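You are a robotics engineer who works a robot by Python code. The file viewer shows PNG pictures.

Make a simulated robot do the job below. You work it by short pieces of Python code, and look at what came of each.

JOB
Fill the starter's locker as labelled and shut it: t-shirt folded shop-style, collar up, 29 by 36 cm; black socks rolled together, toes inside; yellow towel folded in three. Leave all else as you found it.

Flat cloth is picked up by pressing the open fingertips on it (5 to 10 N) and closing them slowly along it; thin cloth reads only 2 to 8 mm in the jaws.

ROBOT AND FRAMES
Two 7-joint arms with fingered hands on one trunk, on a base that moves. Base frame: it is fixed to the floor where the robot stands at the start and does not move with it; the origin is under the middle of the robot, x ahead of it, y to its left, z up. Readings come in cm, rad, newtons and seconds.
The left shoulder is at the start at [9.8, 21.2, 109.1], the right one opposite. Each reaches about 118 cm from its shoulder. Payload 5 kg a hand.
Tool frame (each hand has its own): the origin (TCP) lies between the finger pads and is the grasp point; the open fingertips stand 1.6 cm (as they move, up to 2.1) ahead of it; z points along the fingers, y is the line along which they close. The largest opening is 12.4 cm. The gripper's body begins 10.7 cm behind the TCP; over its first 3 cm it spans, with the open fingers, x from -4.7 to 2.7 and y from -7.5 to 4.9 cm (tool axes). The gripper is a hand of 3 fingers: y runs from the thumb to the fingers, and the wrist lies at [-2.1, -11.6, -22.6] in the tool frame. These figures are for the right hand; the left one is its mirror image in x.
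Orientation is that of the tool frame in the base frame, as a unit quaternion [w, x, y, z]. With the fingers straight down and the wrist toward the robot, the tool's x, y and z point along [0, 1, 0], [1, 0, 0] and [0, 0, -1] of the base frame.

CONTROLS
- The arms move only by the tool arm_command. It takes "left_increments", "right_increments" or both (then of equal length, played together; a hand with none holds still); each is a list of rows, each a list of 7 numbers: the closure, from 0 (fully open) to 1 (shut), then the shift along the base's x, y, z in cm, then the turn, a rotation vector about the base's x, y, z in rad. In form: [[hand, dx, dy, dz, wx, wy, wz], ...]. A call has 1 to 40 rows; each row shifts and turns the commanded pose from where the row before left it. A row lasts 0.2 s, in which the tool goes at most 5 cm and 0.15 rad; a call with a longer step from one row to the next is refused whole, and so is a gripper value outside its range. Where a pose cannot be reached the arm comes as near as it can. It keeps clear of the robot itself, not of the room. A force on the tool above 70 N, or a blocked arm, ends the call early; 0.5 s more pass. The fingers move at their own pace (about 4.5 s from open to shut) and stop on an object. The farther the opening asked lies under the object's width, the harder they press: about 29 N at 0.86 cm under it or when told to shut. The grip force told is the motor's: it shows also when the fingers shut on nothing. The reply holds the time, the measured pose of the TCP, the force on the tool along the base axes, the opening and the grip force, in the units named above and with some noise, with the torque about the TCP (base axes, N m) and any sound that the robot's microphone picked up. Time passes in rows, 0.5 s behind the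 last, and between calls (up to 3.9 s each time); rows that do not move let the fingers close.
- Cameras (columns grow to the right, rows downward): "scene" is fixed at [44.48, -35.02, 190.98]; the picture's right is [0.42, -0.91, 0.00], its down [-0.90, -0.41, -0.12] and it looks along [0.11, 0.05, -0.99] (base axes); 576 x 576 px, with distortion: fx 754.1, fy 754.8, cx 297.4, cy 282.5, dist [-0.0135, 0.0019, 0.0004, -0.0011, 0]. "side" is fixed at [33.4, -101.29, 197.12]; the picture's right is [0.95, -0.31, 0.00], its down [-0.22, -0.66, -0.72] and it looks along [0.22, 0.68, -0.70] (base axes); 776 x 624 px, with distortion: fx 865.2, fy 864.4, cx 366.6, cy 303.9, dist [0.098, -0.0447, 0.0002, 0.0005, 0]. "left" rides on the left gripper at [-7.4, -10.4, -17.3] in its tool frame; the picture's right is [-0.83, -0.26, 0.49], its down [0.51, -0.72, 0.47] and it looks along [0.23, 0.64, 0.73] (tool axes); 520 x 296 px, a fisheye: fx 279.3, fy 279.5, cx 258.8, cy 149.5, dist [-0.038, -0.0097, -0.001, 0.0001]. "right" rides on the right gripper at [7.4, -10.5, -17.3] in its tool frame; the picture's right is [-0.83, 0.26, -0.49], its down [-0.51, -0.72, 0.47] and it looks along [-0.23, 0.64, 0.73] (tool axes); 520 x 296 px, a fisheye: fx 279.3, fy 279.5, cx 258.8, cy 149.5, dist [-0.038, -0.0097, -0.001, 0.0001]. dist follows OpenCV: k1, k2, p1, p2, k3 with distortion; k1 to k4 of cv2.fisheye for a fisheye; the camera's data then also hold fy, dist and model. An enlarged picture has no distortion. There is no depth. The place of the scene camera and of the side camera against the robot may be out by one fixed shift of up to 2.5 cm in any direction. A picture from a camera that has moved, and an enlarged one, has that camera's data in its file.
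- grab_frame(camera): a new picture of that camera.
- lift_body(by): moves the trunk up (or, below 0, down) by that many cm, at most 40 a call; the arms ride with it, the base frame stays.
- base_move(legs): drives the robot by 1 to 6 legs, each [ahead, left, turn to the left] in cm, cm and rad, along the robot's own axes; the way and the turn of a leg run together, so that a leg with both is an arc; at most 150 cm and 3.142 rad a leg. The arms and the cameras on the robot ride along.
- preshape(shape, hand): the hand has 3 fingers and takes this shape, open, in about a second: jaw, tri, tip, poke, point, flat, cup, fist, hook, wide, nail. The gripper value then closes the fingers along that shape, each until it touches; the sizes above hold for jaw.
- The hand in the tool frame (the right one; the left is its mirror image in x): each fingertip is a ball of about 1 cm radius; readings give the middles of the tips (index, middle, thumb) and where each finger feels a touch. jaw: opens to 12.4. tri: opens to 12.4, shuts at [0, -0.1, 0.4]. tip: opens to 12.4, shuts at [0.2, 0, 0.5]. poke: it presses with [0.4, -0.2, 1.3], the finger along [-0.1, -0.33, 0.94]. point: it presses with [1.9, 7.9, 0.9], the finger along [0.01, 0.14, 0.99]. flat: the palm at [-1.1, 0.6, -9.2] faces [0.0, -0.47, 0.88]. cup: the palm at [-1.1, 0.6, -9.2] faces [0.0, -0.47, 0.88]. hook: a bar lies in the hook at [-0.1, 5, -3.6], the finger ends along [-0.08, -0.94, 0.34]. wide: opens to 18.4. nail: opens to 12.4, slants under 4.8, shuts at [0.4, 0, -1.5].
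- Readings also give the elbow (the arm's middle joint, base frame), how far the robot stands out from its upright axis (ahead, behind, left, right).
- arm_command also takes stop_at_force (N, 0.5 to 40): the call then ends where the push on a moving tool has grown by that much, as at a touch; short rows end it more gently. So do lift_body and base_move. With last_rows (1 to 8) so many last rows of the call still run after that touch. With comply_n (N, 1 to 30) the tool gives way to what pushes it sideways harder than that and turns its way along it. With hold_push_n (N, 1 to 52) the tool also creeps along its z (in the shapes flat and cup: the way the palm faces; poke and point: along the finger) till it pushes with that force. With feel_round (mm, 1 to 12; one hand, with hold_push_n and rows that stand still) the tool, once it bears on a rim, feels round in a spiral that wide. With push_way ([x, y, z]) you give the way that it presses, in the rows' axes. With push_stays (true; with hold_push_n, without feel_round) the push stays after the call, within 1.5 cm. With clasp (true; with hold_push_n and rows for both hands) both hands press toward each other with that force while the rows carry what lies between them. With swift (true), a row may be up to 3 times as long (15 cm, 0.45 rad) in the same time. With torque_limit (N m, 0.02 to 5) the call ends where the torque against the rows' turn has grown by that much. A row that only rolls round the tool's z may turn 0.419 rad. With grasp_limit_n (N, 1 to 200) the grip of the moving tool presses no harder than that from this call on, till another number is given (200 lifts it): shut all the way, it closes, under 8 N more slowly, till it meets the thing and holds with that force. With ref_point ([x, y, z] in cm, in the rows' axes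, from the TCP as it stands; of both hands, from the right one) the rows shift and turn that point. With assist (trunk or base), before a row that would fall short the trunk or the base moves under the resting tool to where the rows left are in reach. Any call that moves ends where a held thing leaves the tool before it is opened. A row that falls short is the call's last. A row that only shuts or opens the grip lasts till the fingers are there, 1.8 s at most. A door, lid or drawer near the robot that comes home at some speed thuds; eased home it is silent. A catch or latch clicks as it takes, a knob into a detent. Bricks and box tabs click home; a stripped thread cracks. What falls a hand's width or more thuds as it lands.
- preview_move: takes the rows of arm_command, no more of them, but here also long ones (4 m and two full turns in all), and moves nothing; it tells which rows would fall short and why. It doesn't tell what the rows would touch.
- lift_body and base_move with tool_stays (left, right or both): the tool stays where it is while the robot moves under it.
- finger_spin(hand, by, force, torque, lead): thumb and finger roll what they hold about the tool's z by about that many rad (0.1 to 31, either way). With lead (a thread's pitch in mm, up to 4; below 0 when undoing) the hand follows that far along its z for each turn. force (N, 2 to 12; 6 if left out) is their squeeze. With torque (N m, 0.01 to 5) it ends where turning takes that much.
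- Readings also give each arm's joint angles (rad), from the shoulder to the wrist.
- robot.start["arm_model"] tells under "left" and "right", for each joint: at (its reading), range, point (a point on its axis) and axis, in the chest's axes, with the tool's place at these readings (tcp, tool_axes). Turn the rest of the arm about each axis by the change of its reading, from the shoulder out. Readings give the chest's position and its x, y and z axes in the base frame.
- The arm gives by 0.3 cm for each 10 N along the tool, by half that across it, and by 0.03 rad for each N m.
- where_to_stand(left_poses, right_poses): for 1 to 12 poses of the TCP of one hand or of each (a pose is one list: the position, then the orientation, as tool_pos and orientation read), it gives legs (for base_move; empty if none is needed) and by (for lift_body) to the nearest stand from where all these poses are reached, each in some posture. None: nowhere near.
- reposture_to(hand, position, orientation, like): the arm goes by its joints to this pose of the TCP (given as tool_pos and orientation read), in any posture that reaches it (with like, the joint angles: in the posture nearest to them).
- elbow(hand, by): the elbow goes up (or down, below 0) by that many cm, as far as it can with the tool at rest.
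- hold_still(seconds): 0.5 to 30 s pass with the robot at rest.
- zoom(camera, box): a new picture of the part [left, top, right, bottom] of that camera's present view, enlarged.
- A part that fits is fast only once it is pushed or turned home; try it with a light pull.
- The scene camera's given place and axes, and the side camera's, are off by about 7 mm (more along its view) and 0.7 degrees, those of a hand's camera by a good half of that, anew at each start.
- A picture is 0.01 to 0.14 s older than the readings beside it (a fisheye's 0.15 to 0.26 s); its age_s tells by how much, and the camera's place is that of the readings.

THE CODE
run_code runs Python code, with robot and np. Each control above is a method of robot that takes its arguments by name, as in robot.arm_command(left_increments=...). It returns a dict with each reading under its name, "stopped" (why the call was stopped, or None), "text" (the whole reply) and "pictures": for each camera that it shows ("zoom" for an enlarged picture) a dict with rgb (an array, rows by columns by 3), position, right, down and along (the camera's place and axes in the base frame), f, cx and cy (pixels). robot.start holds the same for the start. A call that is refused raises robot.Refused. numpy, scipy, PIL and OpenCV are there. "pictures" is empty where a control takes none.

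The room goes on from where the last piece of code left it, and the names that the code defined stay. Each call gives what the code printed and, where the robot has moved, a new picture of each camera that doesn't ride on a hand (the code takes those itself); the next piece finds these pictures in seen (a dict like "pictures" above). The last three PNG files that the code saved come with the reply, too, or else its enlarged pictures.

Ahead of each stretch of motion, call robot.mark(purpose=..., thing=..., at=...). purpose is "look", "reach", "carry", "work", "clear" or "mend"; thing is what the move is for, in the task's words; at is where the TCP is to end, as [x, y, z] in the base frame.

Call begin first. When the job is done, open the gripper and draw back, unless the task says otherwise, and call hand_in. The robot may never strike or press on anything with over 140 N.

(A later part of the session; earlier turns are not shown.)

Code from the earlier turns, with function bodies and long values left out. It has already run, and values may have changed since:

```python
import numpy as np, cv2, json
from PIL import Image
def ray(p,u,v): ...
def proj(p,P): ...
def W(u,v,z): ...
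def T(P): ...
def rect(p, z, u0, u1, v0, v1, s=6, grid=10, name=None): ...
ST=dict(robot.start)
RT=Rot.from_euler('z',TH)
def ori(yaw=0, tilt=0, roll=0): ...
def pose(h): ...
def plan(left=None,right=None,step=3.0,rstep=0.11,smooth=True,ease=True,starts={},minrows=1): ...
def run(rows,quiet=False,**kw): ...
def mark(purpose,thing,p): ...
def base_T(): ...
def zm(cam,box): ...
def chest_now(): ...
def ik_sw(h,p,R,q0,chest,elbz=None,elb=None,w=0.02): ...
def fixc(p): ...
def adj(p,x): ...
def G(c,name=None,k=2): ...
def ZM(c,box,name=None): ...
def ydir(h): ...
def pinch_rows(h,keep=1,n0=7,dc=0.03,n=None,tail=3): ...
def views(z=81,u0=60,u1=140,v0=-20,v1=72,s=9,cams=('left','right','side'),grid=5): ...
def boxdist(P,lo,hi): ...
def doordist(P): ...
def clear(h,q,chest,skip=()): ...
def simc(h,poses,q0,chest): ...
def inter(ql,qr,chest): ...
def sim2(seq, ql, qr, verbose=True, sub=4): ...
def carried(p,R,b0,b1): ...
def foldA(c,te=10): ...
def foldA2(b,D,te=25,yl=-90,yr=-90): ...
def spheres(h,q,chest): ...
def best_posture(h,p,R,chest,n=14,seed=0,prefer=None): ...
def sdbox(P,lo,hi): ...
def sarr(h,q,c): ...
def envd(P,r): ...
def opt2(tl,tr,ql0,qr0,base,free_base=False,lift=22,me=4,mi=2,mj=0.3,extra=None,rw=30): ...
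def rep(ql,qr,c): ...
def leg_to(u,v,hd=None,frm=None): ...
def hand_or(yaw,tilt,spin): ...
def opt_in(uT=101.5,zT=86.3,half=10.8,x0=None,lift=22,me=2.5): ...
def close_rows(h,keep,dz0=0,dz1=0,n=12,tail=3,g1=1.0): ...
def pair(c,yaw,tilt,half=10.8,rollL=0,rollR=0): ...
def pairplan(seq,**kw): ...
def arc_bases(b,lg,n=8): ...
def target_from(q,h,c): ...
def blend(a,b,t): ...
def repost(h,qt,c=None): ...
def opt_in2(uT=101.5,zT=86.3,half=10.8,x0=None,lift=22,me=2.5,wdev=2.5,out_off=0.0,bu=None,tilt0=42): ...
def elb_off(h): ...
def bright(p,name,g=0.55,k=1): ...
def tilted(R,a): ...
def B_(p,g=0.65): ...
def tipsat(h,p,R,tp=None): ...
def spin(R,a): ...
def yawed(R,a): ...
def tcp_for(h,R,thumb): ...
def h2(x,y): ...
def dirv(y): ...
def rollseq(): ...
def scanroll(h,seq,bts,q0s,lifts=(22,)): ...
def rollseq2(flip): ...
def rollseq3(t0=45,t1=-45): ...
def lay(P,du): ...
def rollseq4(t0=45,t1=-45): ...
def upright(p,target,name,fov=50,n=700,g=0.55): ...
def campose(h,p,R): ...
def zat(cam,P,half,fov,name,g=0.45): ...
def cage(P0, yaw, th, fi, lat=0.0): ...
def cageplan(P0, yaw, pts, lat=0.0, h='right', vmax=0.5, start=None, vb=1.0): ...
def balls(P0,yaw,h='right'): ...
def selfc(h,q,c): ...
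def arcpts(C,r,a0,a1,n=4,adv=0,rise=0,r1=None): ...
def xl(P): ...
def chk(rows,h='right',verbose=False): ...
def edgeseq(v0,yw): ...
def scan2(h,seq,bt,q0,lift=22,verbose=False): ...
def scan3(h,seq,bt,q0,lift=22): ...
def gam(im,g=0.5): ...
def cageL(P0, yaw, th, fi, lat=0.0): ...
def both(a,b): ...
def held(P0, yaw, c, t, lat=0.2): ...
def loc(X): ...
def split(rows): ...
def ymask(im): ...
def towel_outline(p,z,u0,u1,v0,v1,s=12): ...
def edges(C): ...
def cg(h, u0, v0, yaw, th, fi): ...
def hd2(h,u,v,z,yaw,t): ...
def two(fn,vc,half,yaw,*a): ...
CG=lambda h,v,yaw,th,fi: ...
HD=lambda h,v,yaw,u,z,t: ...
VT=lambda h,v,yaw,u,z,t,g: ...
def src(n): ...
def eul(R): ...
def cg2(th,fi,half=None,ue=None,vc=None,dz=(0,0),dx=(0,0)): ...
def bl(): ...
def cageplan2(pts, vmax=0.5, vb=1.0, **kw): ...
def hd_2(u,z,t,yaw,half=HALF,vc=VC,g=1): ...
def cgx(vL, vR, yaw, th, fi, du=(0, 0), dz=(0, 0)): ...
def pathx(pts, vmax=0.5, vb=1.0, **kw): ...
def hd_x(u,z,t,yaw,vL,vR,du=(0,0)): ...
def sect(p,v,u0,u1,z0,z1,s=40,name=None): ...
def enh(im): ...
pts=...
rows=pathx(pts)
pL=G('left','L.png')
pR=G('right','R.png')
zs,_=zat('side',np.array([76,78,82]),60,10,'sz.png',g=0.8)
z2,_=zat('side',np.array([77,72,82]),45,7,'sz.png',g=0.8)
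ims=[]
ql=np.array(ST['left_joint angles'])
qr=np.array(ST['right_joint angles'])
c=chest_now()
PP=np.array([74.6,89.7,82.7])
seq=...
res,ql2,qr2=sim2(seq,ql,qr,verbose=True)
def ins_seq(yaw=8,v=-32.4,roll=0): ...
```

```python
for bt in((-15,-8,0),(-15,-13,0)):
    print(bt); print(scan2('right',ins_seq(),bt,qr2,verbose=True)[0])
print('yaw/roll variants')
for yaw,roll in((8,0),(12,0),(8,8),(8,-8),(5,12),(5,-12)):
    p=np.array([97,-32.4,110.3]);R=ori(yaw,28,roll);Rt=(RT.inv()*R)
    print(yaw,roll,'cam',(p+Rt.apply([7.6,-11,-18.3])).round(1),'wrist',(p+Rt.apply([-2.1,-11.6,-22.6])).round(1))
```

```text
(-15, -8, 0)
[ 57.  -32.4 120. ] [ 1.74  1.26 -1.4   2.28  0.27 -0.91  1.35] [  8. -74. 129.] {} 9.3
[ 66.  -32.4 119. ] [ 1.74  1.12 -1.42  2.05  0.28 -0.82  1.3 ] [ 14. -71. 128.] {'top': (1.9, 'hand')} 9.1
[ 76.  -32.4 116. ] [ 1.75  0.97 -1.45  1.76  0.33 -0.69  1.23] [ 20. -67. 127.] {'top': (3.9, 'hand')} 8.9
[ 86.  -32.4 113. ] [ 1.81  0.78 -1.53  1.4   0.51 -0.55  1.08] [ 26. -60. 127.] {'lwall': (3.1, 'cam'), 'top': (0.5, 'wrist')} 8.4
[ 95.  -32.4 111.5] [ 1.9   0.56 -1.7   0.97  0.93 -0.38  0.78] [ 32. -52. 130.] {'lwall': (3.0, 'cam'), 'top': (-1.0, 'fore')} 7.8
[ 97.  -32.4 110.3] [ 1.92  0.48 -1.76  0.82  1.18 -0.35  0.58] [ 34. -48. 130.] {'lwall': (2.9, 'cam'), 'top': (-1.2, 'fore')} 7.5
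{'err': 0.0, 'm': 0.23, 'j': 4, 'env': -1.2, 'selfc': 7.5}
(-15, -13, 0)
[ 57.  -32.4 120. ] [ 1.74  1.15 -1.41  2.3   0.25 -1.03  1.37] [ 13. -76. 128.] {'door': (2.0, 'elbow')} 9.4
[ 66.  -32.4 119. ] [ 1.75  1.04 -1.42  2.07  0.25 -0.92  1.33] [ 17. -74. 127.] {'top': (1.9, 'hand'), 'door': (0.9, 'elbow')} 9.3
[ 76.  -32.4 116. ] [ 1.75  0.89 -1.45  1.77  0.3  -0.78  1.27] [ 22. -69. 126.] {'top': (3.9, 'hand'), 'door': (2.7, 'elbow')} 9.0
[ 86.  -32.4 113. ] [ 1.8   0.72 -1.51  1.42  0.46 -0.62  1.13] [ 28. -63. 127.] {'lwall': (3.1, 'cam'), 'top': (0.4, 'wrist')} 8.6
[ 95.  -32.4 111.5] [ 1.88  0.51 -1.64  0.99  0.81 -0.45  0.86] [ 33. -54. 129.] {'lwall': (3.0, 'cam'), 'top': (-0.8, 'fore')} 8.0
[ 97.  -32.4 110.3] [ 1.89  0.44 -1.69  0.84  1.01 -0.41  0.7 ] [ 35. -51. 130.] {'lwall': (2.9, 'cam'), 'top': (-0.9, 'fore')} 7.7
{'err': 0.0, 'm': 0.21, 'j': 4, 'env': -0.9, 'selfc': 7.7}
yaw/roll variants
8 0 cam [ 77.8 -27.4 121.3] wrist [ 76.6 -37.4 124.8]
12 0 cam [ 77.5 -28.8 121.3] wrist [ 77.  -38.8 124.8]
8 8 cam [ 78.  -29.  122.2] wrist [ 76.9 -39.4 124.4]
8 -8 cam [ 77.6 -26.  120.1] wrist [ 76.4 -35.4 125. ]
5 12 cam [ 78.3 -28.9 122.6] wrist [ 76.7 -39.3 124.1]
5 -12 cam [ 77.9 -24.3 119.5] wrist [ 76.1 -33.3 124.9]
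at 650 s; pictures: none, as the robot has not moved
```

```python
def ins_seq(yaw=8,v=-32.4,roll=0):
    return [(np.array([u,v,z]),ori(yaw,t,roll)) for u,z,t in((56,120,40),(66,117.5,42),(76,114.5,40),(84,112.8,37),(90,111.8,34))]
print(scan2('right',ins_seq(),(-15,-8,0),qr2,verbose=True)[0])
PP=np.array([74.6,89.1,85.0])
rows=plan(left=[(np.array([62.5,96,88.5]),ori(-12,2),0.72),(np.array([61,98.5,91.]),ori(-15,6),0.75),(np.array([60.5,99,91.5]),ori(-15,8),0.75)],
          right=[(np.array([66,73,88.5]),ori(25,-2),0.62),(np.array([72,83.5,89.5]),ori(72,0),0.5),(PP,ori(103,0),0.44)],step=3.0,rstep=0.125)
chk(rows,verbose=True)
print(robot.preview_move(**rows)['text'][:200])
```

```text
[ 56.  -32.4 120. ] [ 1.74  1.27 -1.4   2.31  0.27 -0.92  1.35] [  7. -74. 129.] {} 9.3
[ 66.  -32.4 117.5] [ 1.7   1.13 -1.42  2.06  0.17 -0.8   1.37] [ 13. -71. 127.] {'top': (3.5, 'hand')} 9.2
[ 76.  -32.4 114.5] [ 1.72  0.97 -1.45  1.76  0.22 -0.68  1.31] [ 20. -67. 126.] {} 8.9
[ 84.  -32.4 112.8] [ 1.77  0.83 -1.51  1.49  0.36 -0.56  1.21] [ 25. -62. 126.] {'lwall': (3.1, 'cam'), 'top': (1.9, 'wrist')} 8.6
[ 90.  -32.4 111.8] [ 1.84  0.7  -1.6   1.24  0.55 -0.46  1.07] [ 29. -57. 128.] {'lwall': (3.1, 'cam'), 'top': (1.7, 'wrist')} 8.3
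{'err': 0.0, 'm': 0.21, 'j': 4, 'env': 1.7, 'selfc': 8.3}
15 rows {'err': 0, 'inter': 6.2, 'env': 3.2, 'margin': 0.22, 'selfc': 2.0}
   left [60.5 99.  91.5] q [ 0.68  0.85 -0.63  2.29  0.43 -1.27  0.72] elb [ 21. 139. 101.] wr [ 46.9 104.8 112.2] m0.22 j4 {'fence': (3.2, 'elbow')}
   right [74.6 89.1 85. ] q [ 1.67  0.38 -1.7   1.27  2.03 -0.95 -1.16] elb [ 51.  47. 120.] wr [ 79.3  78.3 107.5] m0.78 j2 {}
   inter (10.9, 'hand', 'hand')
every row is in reach
left fingertips at the last pose, as now bent (base frame): [[45.0, 106.8, 91.4], [45.3, 109.3, 91.4], [39.7, 108.1, 90.8]]
right fingertips at the last pose, as now bent (base f
at 650 s; pictures: scene, side
```

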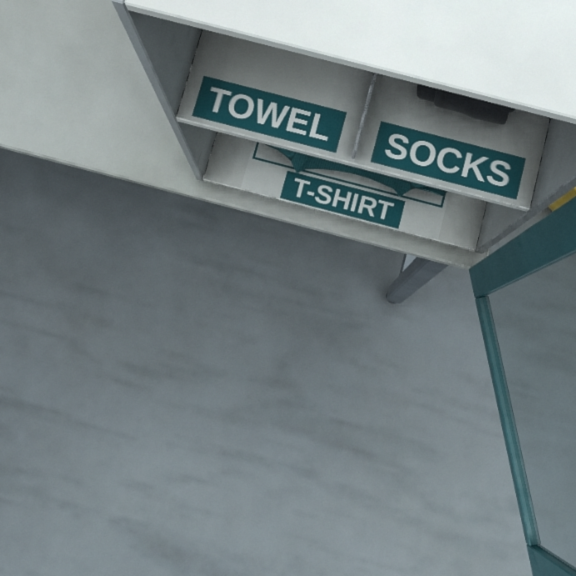

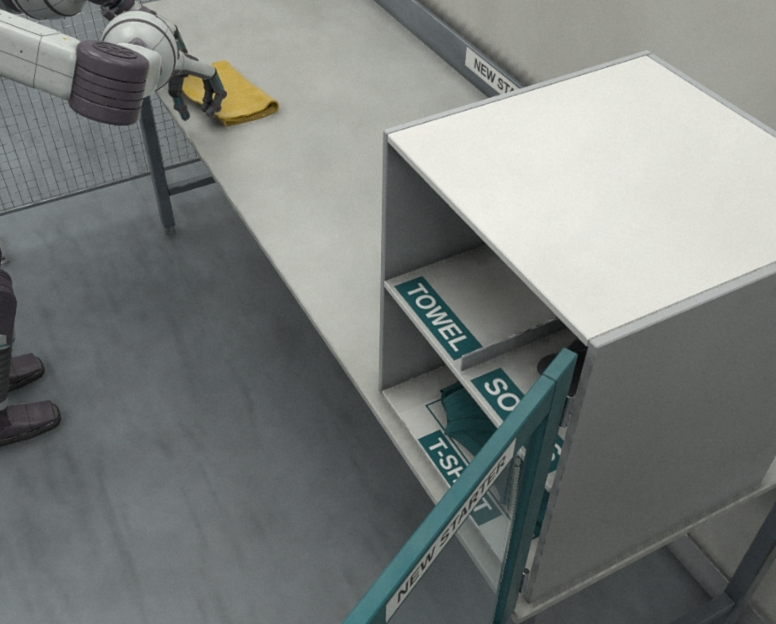

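```python
rows=plan(left=[(np.array([63.2,95,88.5]),ori(-10,0),0.72),(np.array([61,97.3,91.]),ori(-14,6),0.75),(np.array([60.5,97.6,91.5]),ori(-15,8),0.75)],
          right=[(np.array([65.6,72.6,88.5]),ori(20,-2),0.62),(np.array([72,83.5,89.5]),ori(72,0),0.5),(PP,ori(102,0),0.44)],step=3.0,rstep=0.125)
chk(rows)
mark('reach','yellow towel',PP)
r=run(rows); bl()
pL=G('left','L.png'); pR=G('right','R.png')
zs,_=zat('side',np.array([76,84,82]),60,10,'sz.png',g=0.8)
ims=[rect(p,82.0,60,90,62,104,s=13,grid=5) for p in(pL,pR,zs)]
Image.fromarray(np.hstack(ims)).save('r.png')
```

```text
15 rows {'err': 0, 'inter': 6.0, 'env': 4.3, 'margin': 0.22, 'selfc': 2.1}
t 653.8 stopped: None | base [-13.03, 81.89, 0.169] trunk [-49.9, 6.4]
 left: p [60.47 97.57 91.53] y [ 0.96 -0.26  0.14] z [ 0.13 -0.04 -0.99] F [-0.4 -0.  -0.2] w 3.15 gf 0.1 elb [ 21. 138. 100.] q [ 0.7   0.83 -0.66  2.29  0.41 -1.29  0.73]
 right: p [74.6  89.03 84.94] y [-0.21  0.98 -0.  ] z [ 0. -0. -1.] F [0.9 0.6 0.4] w 6.84 gf 0.1 elb [ 50.  47. 120.] q [ 1.67  0.39 -1.69  1.28  2.   -0.94 -1.14]
  left idx [ 1.38 96.02 11.44] mid [ 2.05 98.47 11.44] th [-3.35 98.28 10.88]
  right idx [11.5  93.12  4.61] mid [13.95 93.73  4.52] th [14.28 84.64  4.68]
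at 654 s; pictures: scene, side, R.png, sz.png, r.png
```

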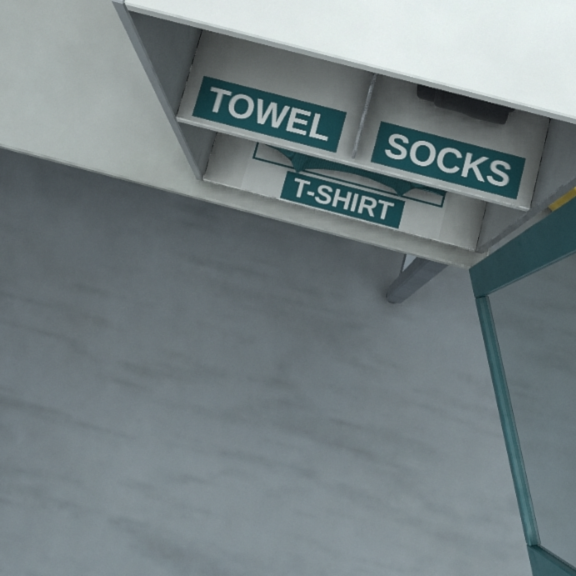

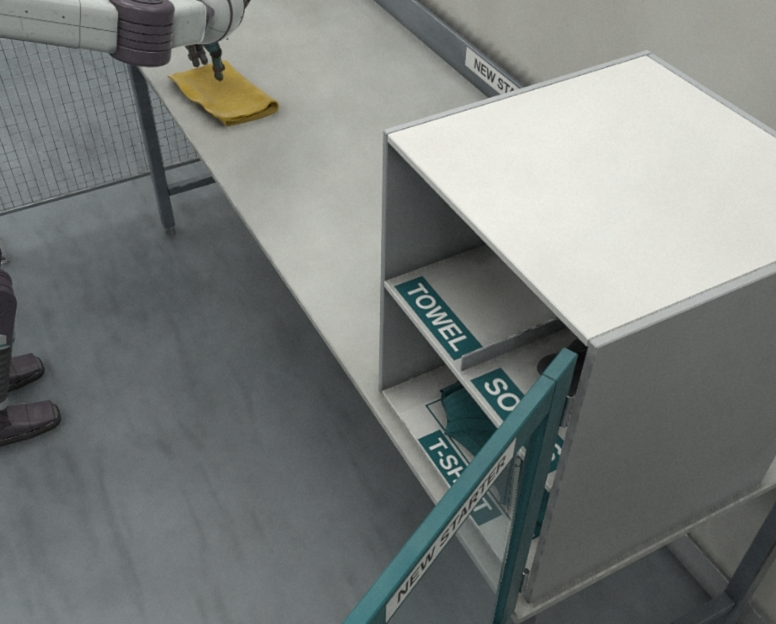

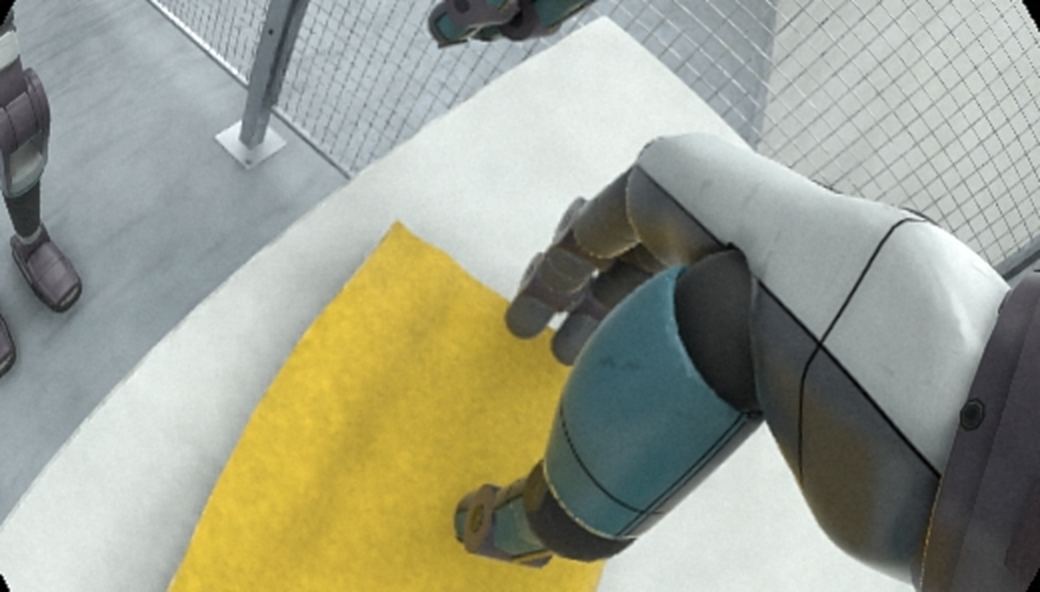

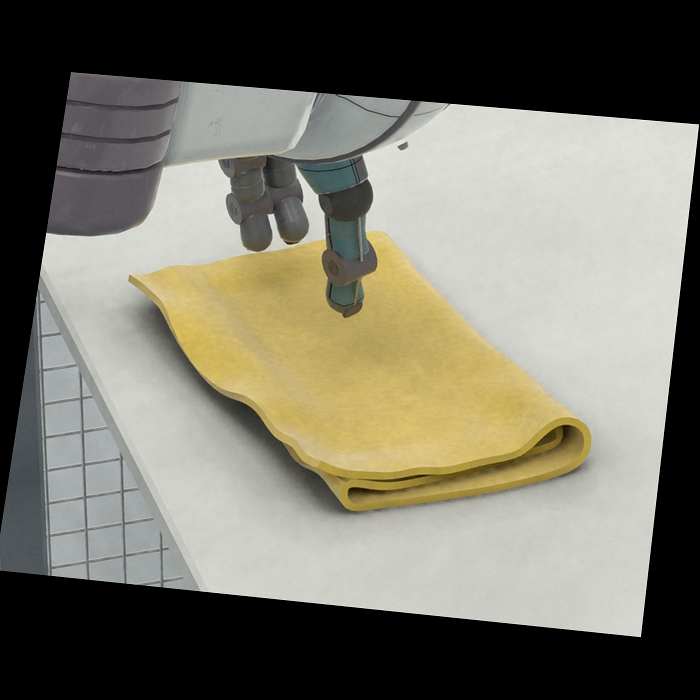

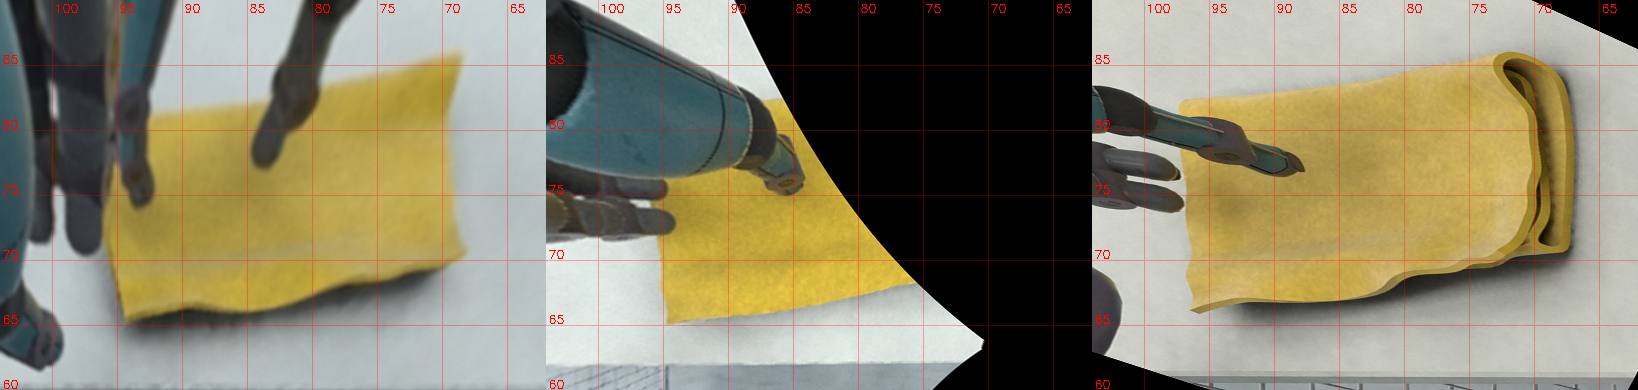

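```python
x,y=proj(pL,W(73,94,82))[0]; print(x,y)
zl=ZM('left',[int(x-70),int(y-60),int(x+70),int(y+80)],'zl.png')
pL=G('left','L.png')
```

```text
274.2686658376095 152.43499108022803
at 654 s; pictures: zl.png, L.png
```

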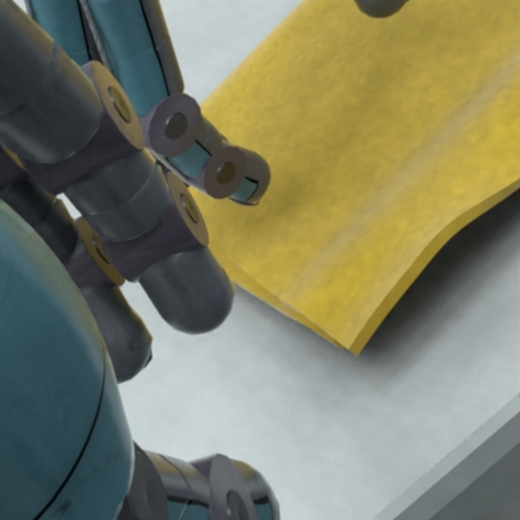

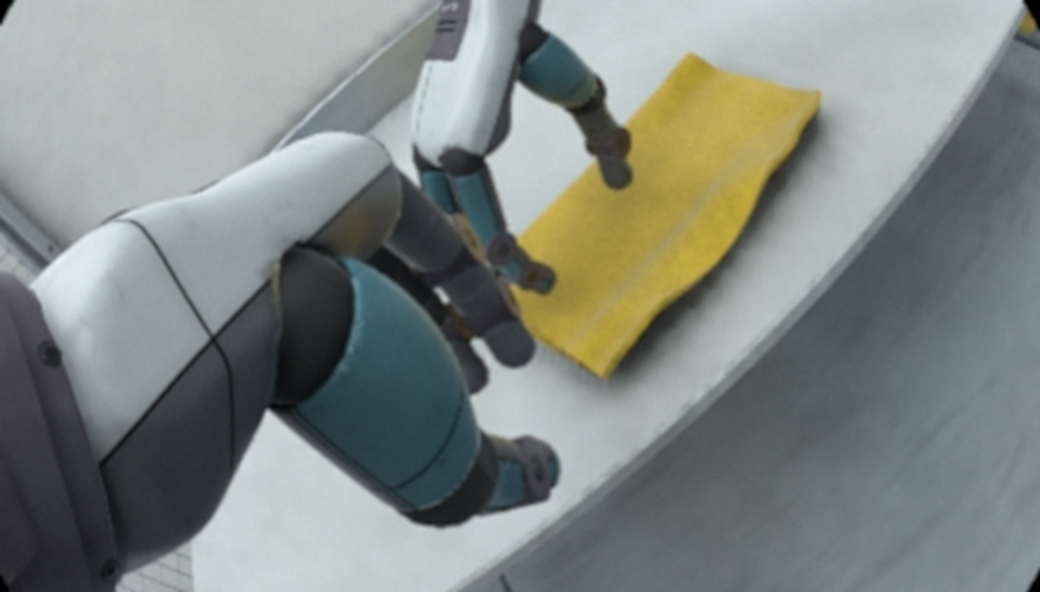

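```python
rows=plan(right=[(np.array([74.5,89.1,83.3]),None,None)],step=0.8,ease=False)
r=run(rows,quiet=True)
rows=plan(right=[(np.array([74.5,89.1,82.0]),None,None)],step=0.35,ease=False)
r=run(rows,stop_at_force=3,quiet=True); print(r['stopped'],pose('right')[0],T(ST['right_force']))
mark('work','yellow towel',np.array([74.5,89.1,82.7]))
r=run({'right_increments':pinch_rows('right',keep=0,n0=5,n=18,tail=4)},hold_push_n=7); bl()
pL=G('left','L.png'); pR=G('right','R.png')
zs,_=zat('side',np.array([76,84,82]),60,10,'sz.png',g=0.8)
```

```text
stopped in row 4 (right hand): the force on the tool changed by as much as was asked; the commanded pose now lies on the row's line, as far along as the tool got [74.47 89.17 82.76] [ 0.95 -0.37  2.7 ]
t 663.5 stopped: None | base [-13.03, 81.89, 0.169] trunk [-49.9, 6.4]
 left: p [60.42 97.57 91.58] y [ 0.96 -0.26  0.14] z [ 0.14 -0.04 -0.99] F [-0.3 -0.1 -0.2] w 3.15 gf 0.1 elb [ 21. 138. 100.] q [ 0.7   0.83 -0.66  2.29  0.41 -1.29  0.73]
 right: p [74.42 89.25 82.55] y [-0.21  0.98  0.  ] z [ 0.  0. -1.] F [-0.7  0.5  6.8] w 2.49 gf 13.8 elb [ 50.  47. 118.] q [ 1.63  0.38 -1.67  1.25  1.99 -0.94 -1.16]
  left idx [ 1.32 96.02 11.49] mid [ 2.   98.47 11.5 ] th [-3.4  98.28 10.92]
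  right idx [11.92 90.95  2.24] mid [14.2  91.77  2.27] th [13.35 87.66  2.5 ]
at 663 s; pictures: scene, side, L.png, R.png, sz.png
```

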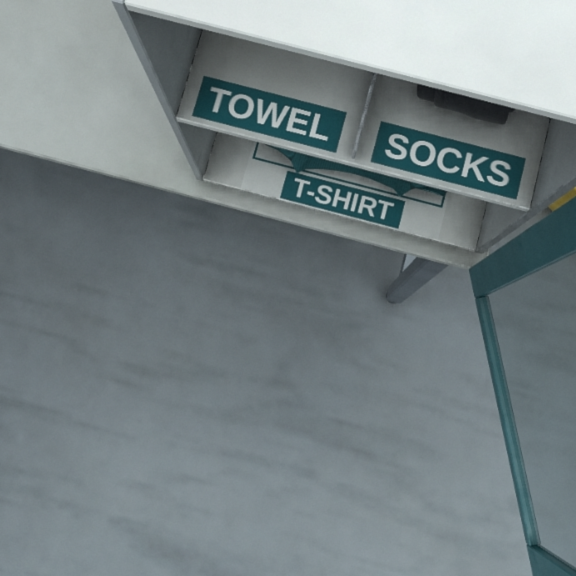

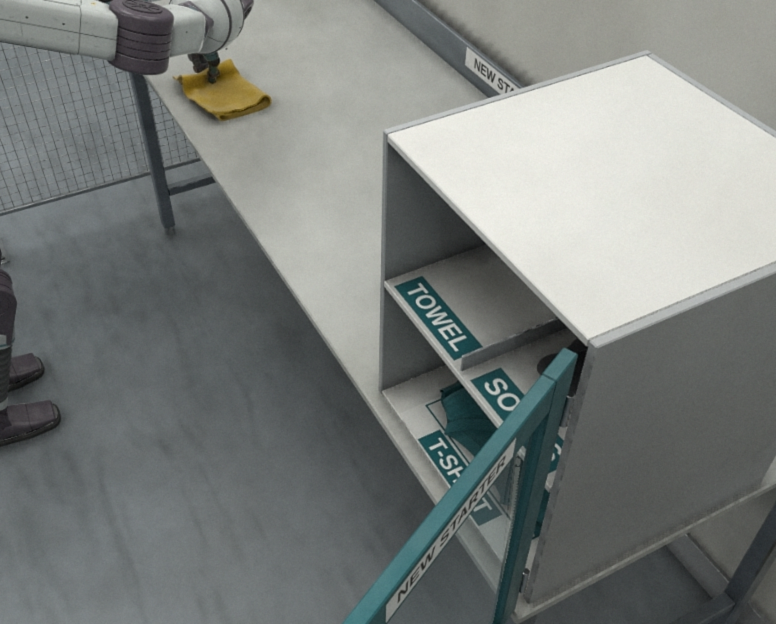

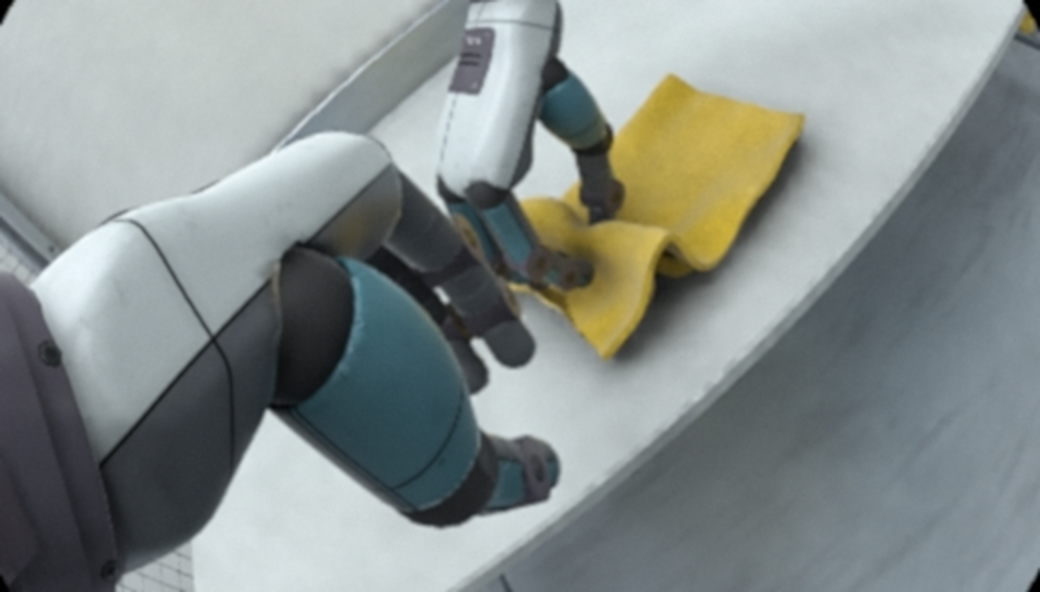

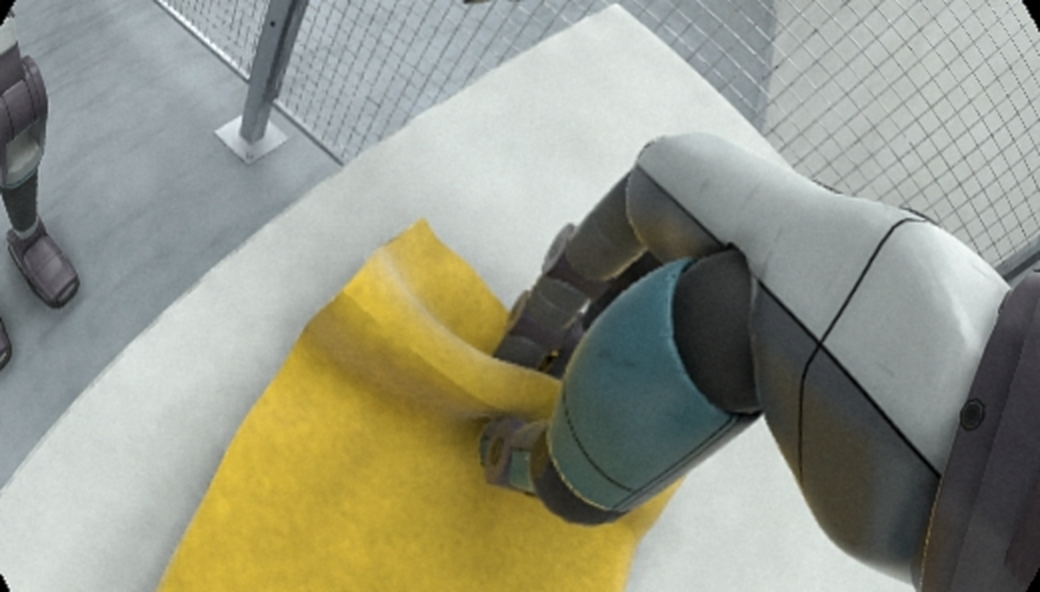

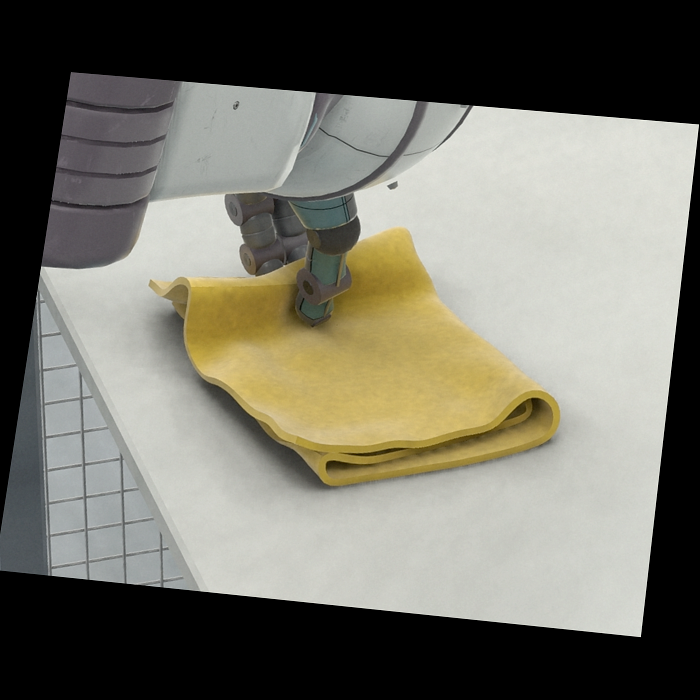

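```python
zl=ZM('left',[250,80,380,210],'zl.png')
rows=plan(right=[(np.array([74.5,89.0,85.5]),None,None),(np.array([75.0,86.5,93.0]),ori(101,5),None)],step=1.3,rstep=0.06)
mark('carry','yellow towel',np.array([90,-32.4,111.8]))
r=run(rows)
pL=G('left','L.png')
zs,_=zat('side',np.array([76,84,86]),60,11,'sz.png',g=0.8)
```

```text
t 665.8 stopped: None | base [-13.03, 81.89, 0.169] trunk [-49.9, 6.4]
 left: p [60.49 97.58 91.53] y [ 0.96 -0.26  0.14] z [ 0.13 -0.04 -0.99] F [-0.3  0.1 -0.2] w 3.15 gf 0.1 elb [ 21. 138. 100.] q [ 0.7   0.83 -0.66  2.29  0.41 -1.29  0.73]
 right: p [75.01 86.36 92.7 ] y [-0.19  0.98  0.08] z [-0.02  0.08 -1.  ] F [ 0.9  0.4 -0.2] w 1.96 gf 13.7 elb [ 49.  42. 122.] q [ 1.7   0.48 -1.59  1.35  2.07 -1.01 -1.13]
at 666 s; pictures: scene, side, zl.png, L.png, sz.png
```

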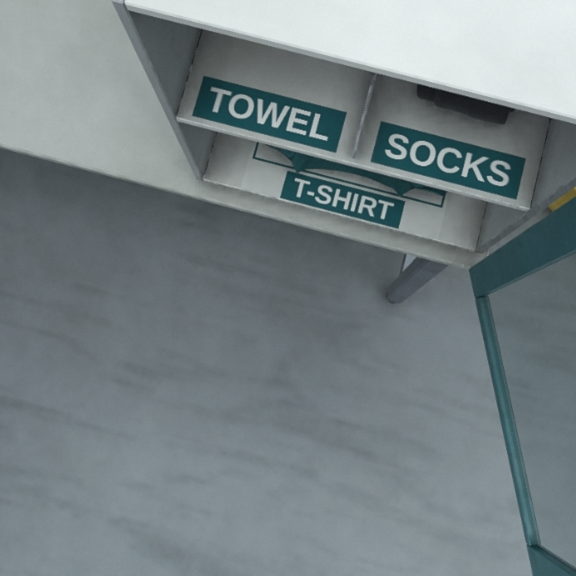

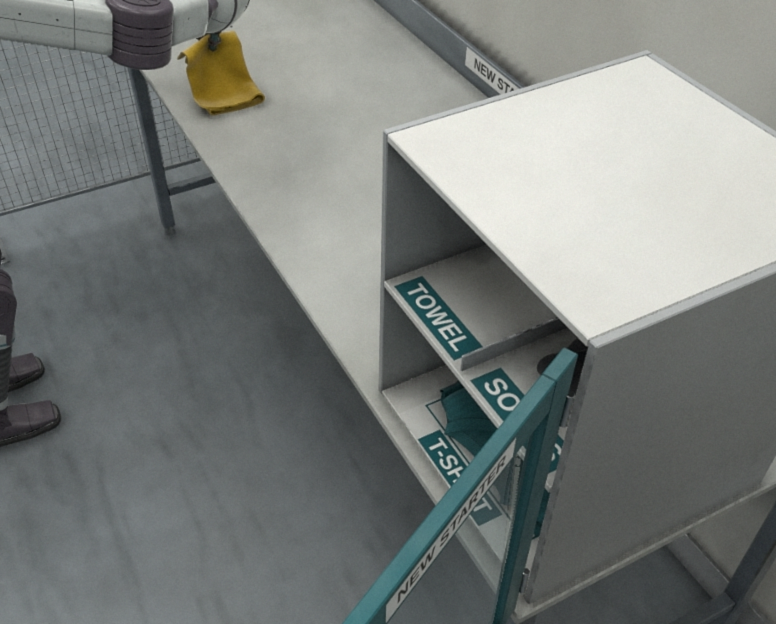

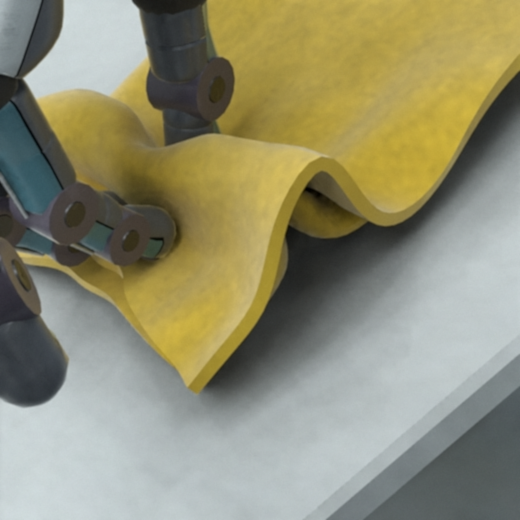

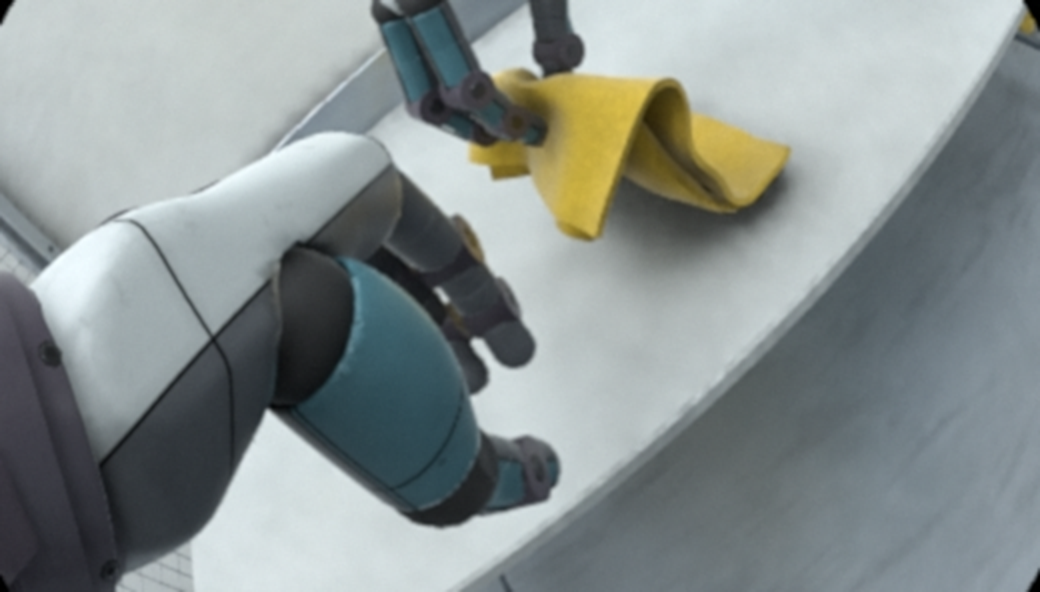

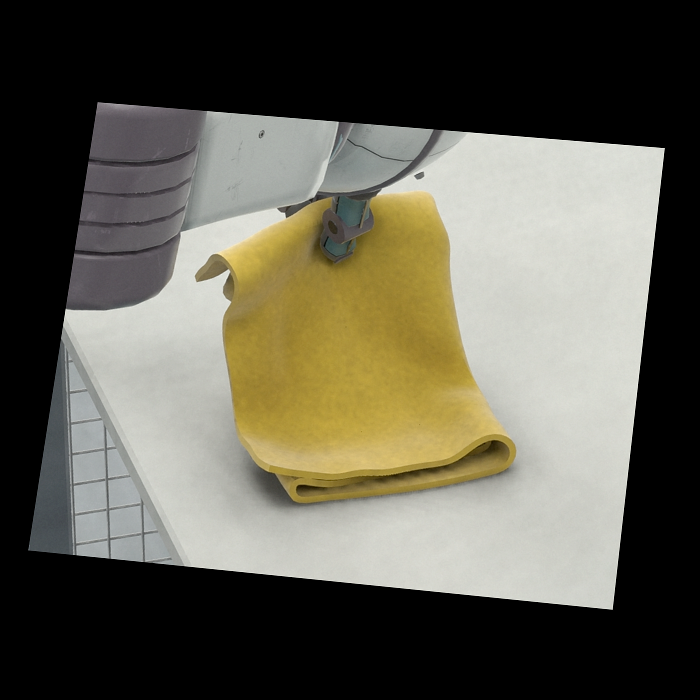

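```python
b0=base_T(); B2=(-18.0,-8.0)
PC=np.array([b0[0][0]+69.5,b0[0][1]-24.4,119.0]); print(PC)
rows=plan(right=[(np.array([75.0,82.0,101.0]),ori(97,8),None),(np.array([74.5,72.0,110.0]),ori(62,17),None),(PC,ori(8,32),None)],step=2.2,rstep=0.085)
chk(rows,verbose=True)
print(robot.preview_move(**rows)['text'][:100])
r=run(rows)
pR=G('right','R.png')
zs,_=zat('side',PC-[0,0,8],70,14,'sz.png',g=0.8)
```

```text
[ 70.89  58.51 119.  ]
25 rows {'err': 0, 'inter': 11.8, 'env': 4.1, 'margin': 0.21, 'selfc': 1.7}
   left [60.49 97.58 91.53] q [ 0.7   0.83 -0.66  2.29  0.41 -1.29  0.73] elb [ 21. 138. 101.] wr [ 46.9 103.5 112.2] m0.22 j4 {'fence': (4.1, 'elbow')}
   right [ 70.89  58.51 119.  ] q [ 1.9   1.26 -1.54  2.3   0.48 -0.96  1.27] elb [ 24.  17. 131.] wr [ 49.6  53.4 132. ] m0.21 j4 {}
   inter (32.3, 'cam', 'cam')
every row is in reach
right fingertips at the last pose, as now bent (base frame): [[61.1, 71.4, 119
t 671.6 stopped: None | base [-13.03, 81.89, 0.169] trunk [-49.9, 6.4]
 left: p [60.47 97.57 91.53] y [ 0.96 -0.26  0.14] z [ 0.13 -0.04 -0.99] F [-0.5  0.2 -0.2] w 3.15 gf 0.1 elb [ 21. 138. 100.] q [ 0.7   0.83 -0.66  2.29  0.41 -1.29  0.73]
 right: p [ 70.94  58.56 118.96] y [0.84 0.12 0.53] z [ 0.53  0.07 -0.85] F [-0.2  0.5  0.8] w 1.12 gf 13.8 elb [ 24.  17. 131.] q [ 1.87  1.26 -1.5   2.31  0.47 -0.96  1.26]
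at 673 s; pictures: scene, side, R.png, sz.png
```

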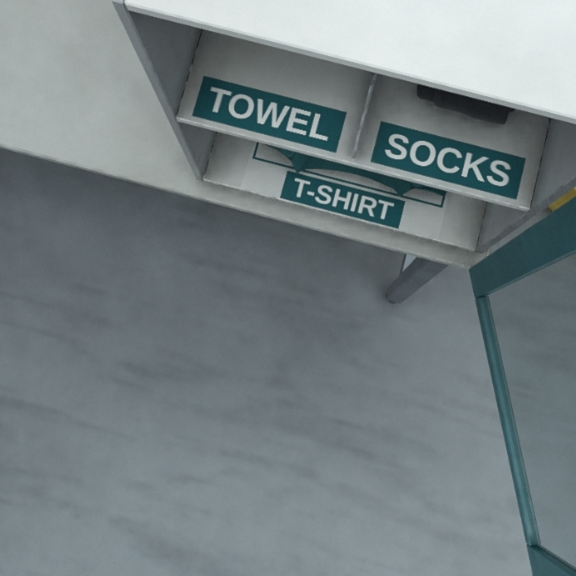

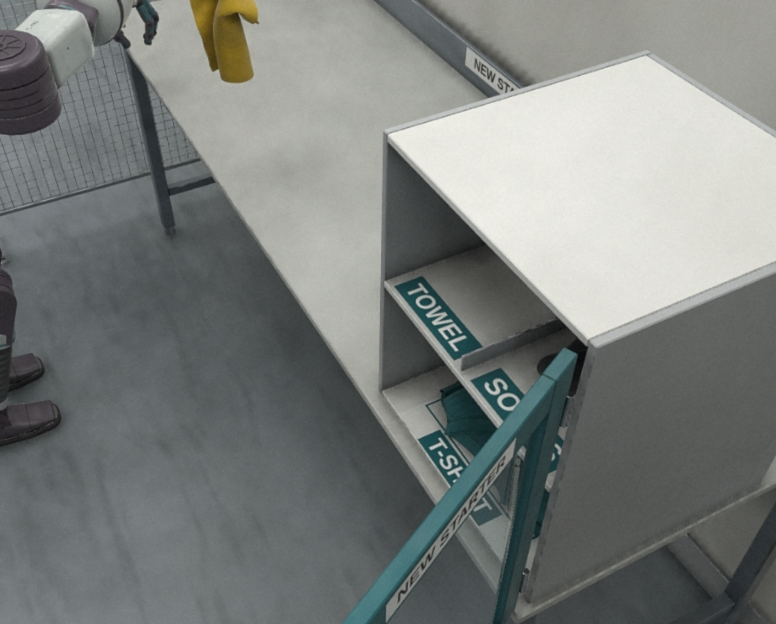

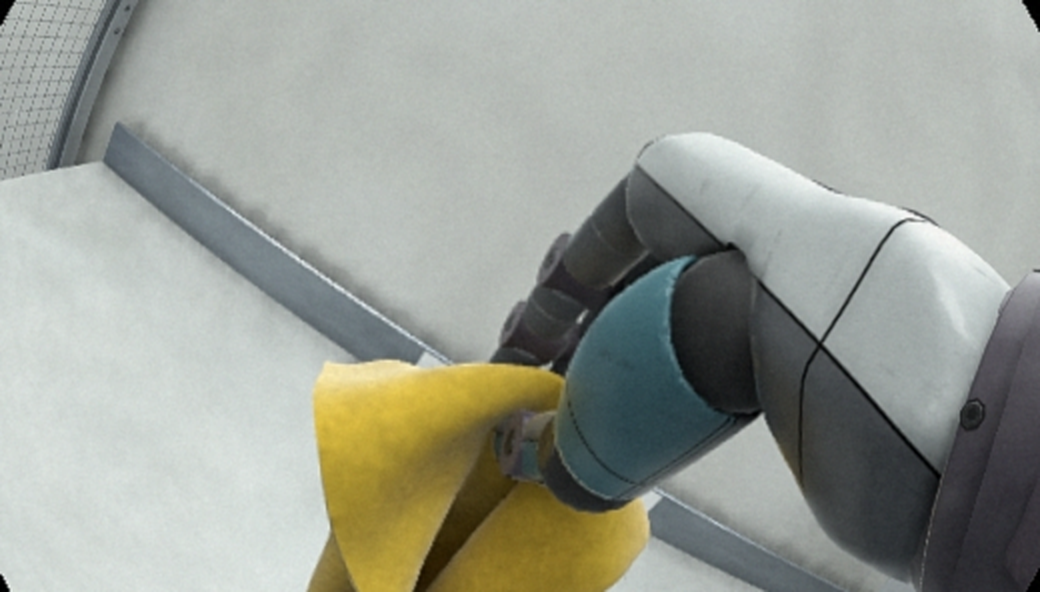

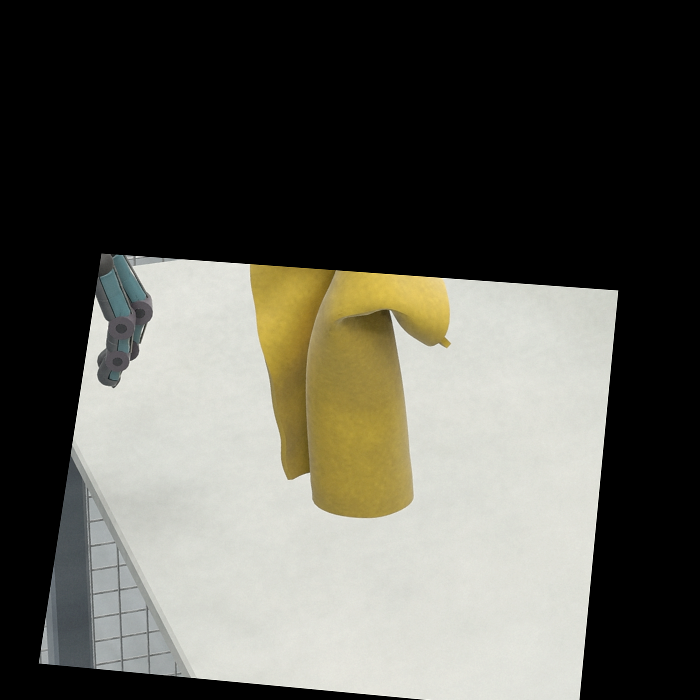

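```python
pL=G('left','L.png')
zs=ZM('side',[160,0,290,110],'sz.png')
zr=ZM('right',[120,130,360,296],'zr.png')
print(ST['right_fingertips'],ST.get('right_touch'))
```

```text
[[0.92, 1.44, 0.4], [-1.62, 1.73, 0.47], [-0.41, -1.09, 0.24]] [[1.38, 1.44, 1.66], None, None]
at 674 s; pictures: L.png, sz.png, zr.png
```

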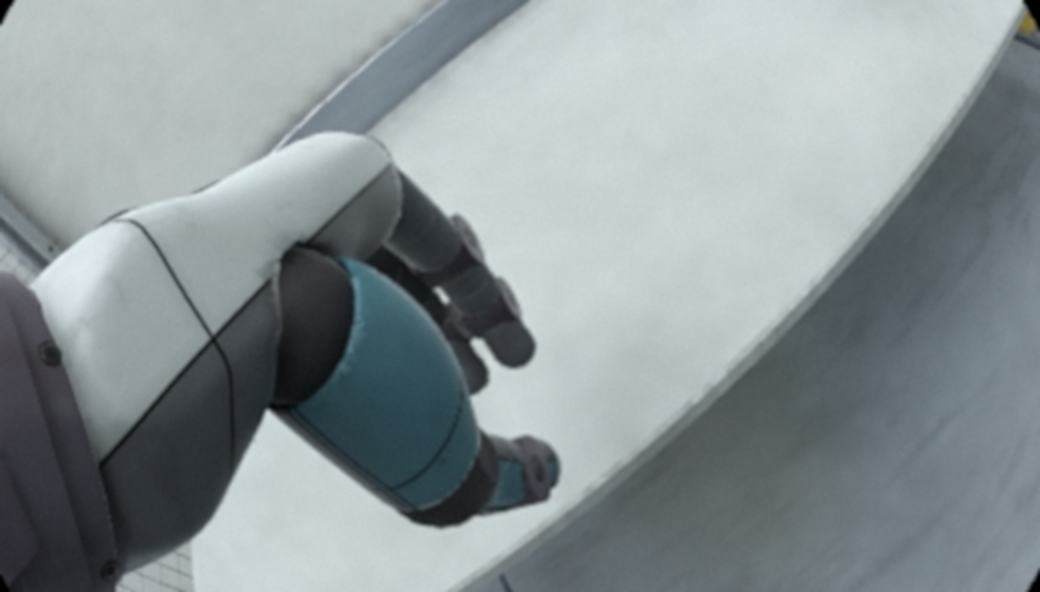

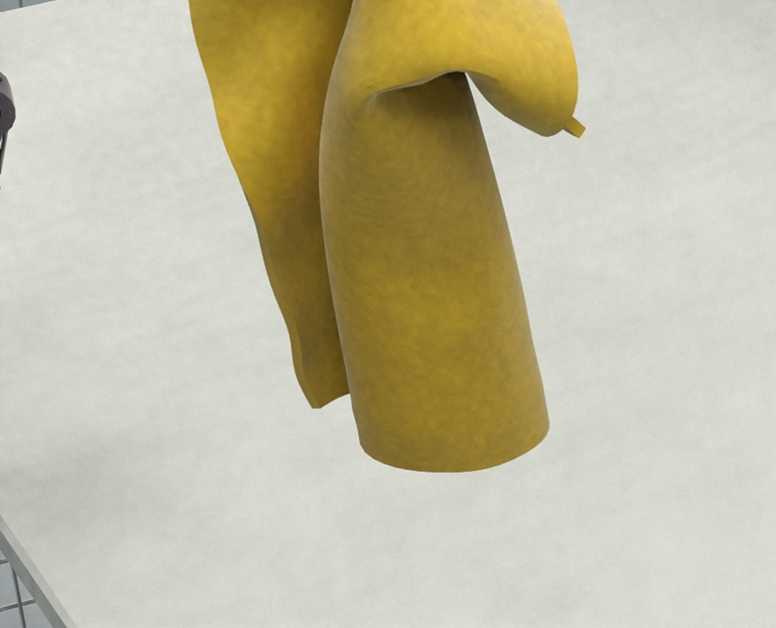

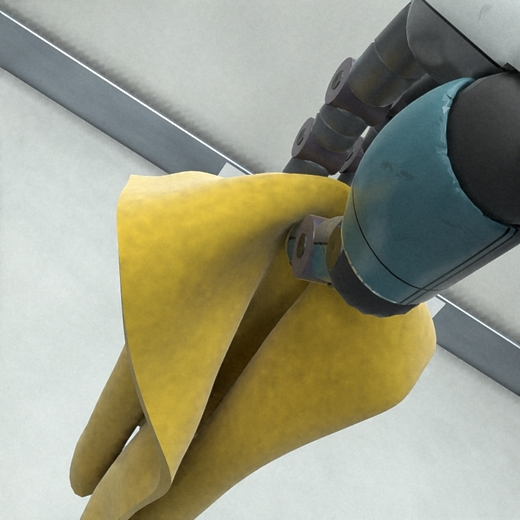

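```python
sd=G('side')
for v in (50,53,56):
    o,d=ray(sd,237,82); t=(v+1.6-T(o)[1])/T(d)[1]; print(v,(T(o)+t*T(d)).round(1))
wp=[(np.array([69.5,60,108.]),ori(8,26),None),(np.array([70.5,61,101.5]),ori(8,24),None),(np.array([79.5,62,98.0]),ori(8,24),None),(np.array([87.5,62.5,91.0]),ori(8,24),None),(np.array([92,62.7,85.3]),ori(8,24),None)]
rows=plan(right=wp,step=1.8,rstep=0.08)
chk(rows,verbose=True)
```

```text
50 [ 69.3  51.6 102.3]
53 [ 70.3  54.6 100.5]
56 [71.3 57.6 98.7]
27 rows {'err': 0, 'inter': 24.1, 'env': 4.1, 'margin': 0.2, 'selfc': 7.9}
   left [60.47 97.57 91.53] q [ 0.71  0.83 -0.66  2.29  0.41 -1.29  0.73] elb [ 22. 138. 100.] wr [ 46.9 103.5 112.2] m0.22 j4 {'fence': (4.1, 'elbow')}
   right [92.  62.7 85.3] q [ 1.52  0.75 -1.62  1.48  0.14 -0.6   1.43] elb [ 41.  32. 117.] wr [ 72.7  57.8 101.2] m0.94 j3 {}
   inter (27.5, 'hand', 'cam')
at 674 s; pictures: none, as the robot has not moved
```

```python
mark('mend','yellow towel',wp[-1][0])
r=run(rows)
pL=G('left','L.png'); pR=G('right','R.png')
zs,_=zat('side',np.array([84,62,83]),70,13,'sz.png',g=0.8)
```

```text
t 679.6 stopped: None | base [-13.03, 81.88, 0.169] trunk [-49.9, 6.4]
 left: p [60.49 97.57 91.52] y [ 0.96 -0.26  0.14] z [ 0.14 -0.03 -0.99] F [-0.4 -0.2 -0.3] w 3.15 gf 0.1 elb [ 22. 138. 100.] q [ 0.7   0.83 -0.66  2.29  0.41 -1.29  0.73]
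 right: p [92.   62.72 85.33] y [0.91 0.12 0.4 ] z [ 0.4   0.05 -0.92] F [0.2 0.7 1.2] w 1.11 gf 14.6 elb [ 41.  32. 117.] q [ 1.54  0.75 -1.64  1.48  0.14 -0.61  1.45]
at 680 s; pictures: scene, side, L.png, R.png, sz.png
```

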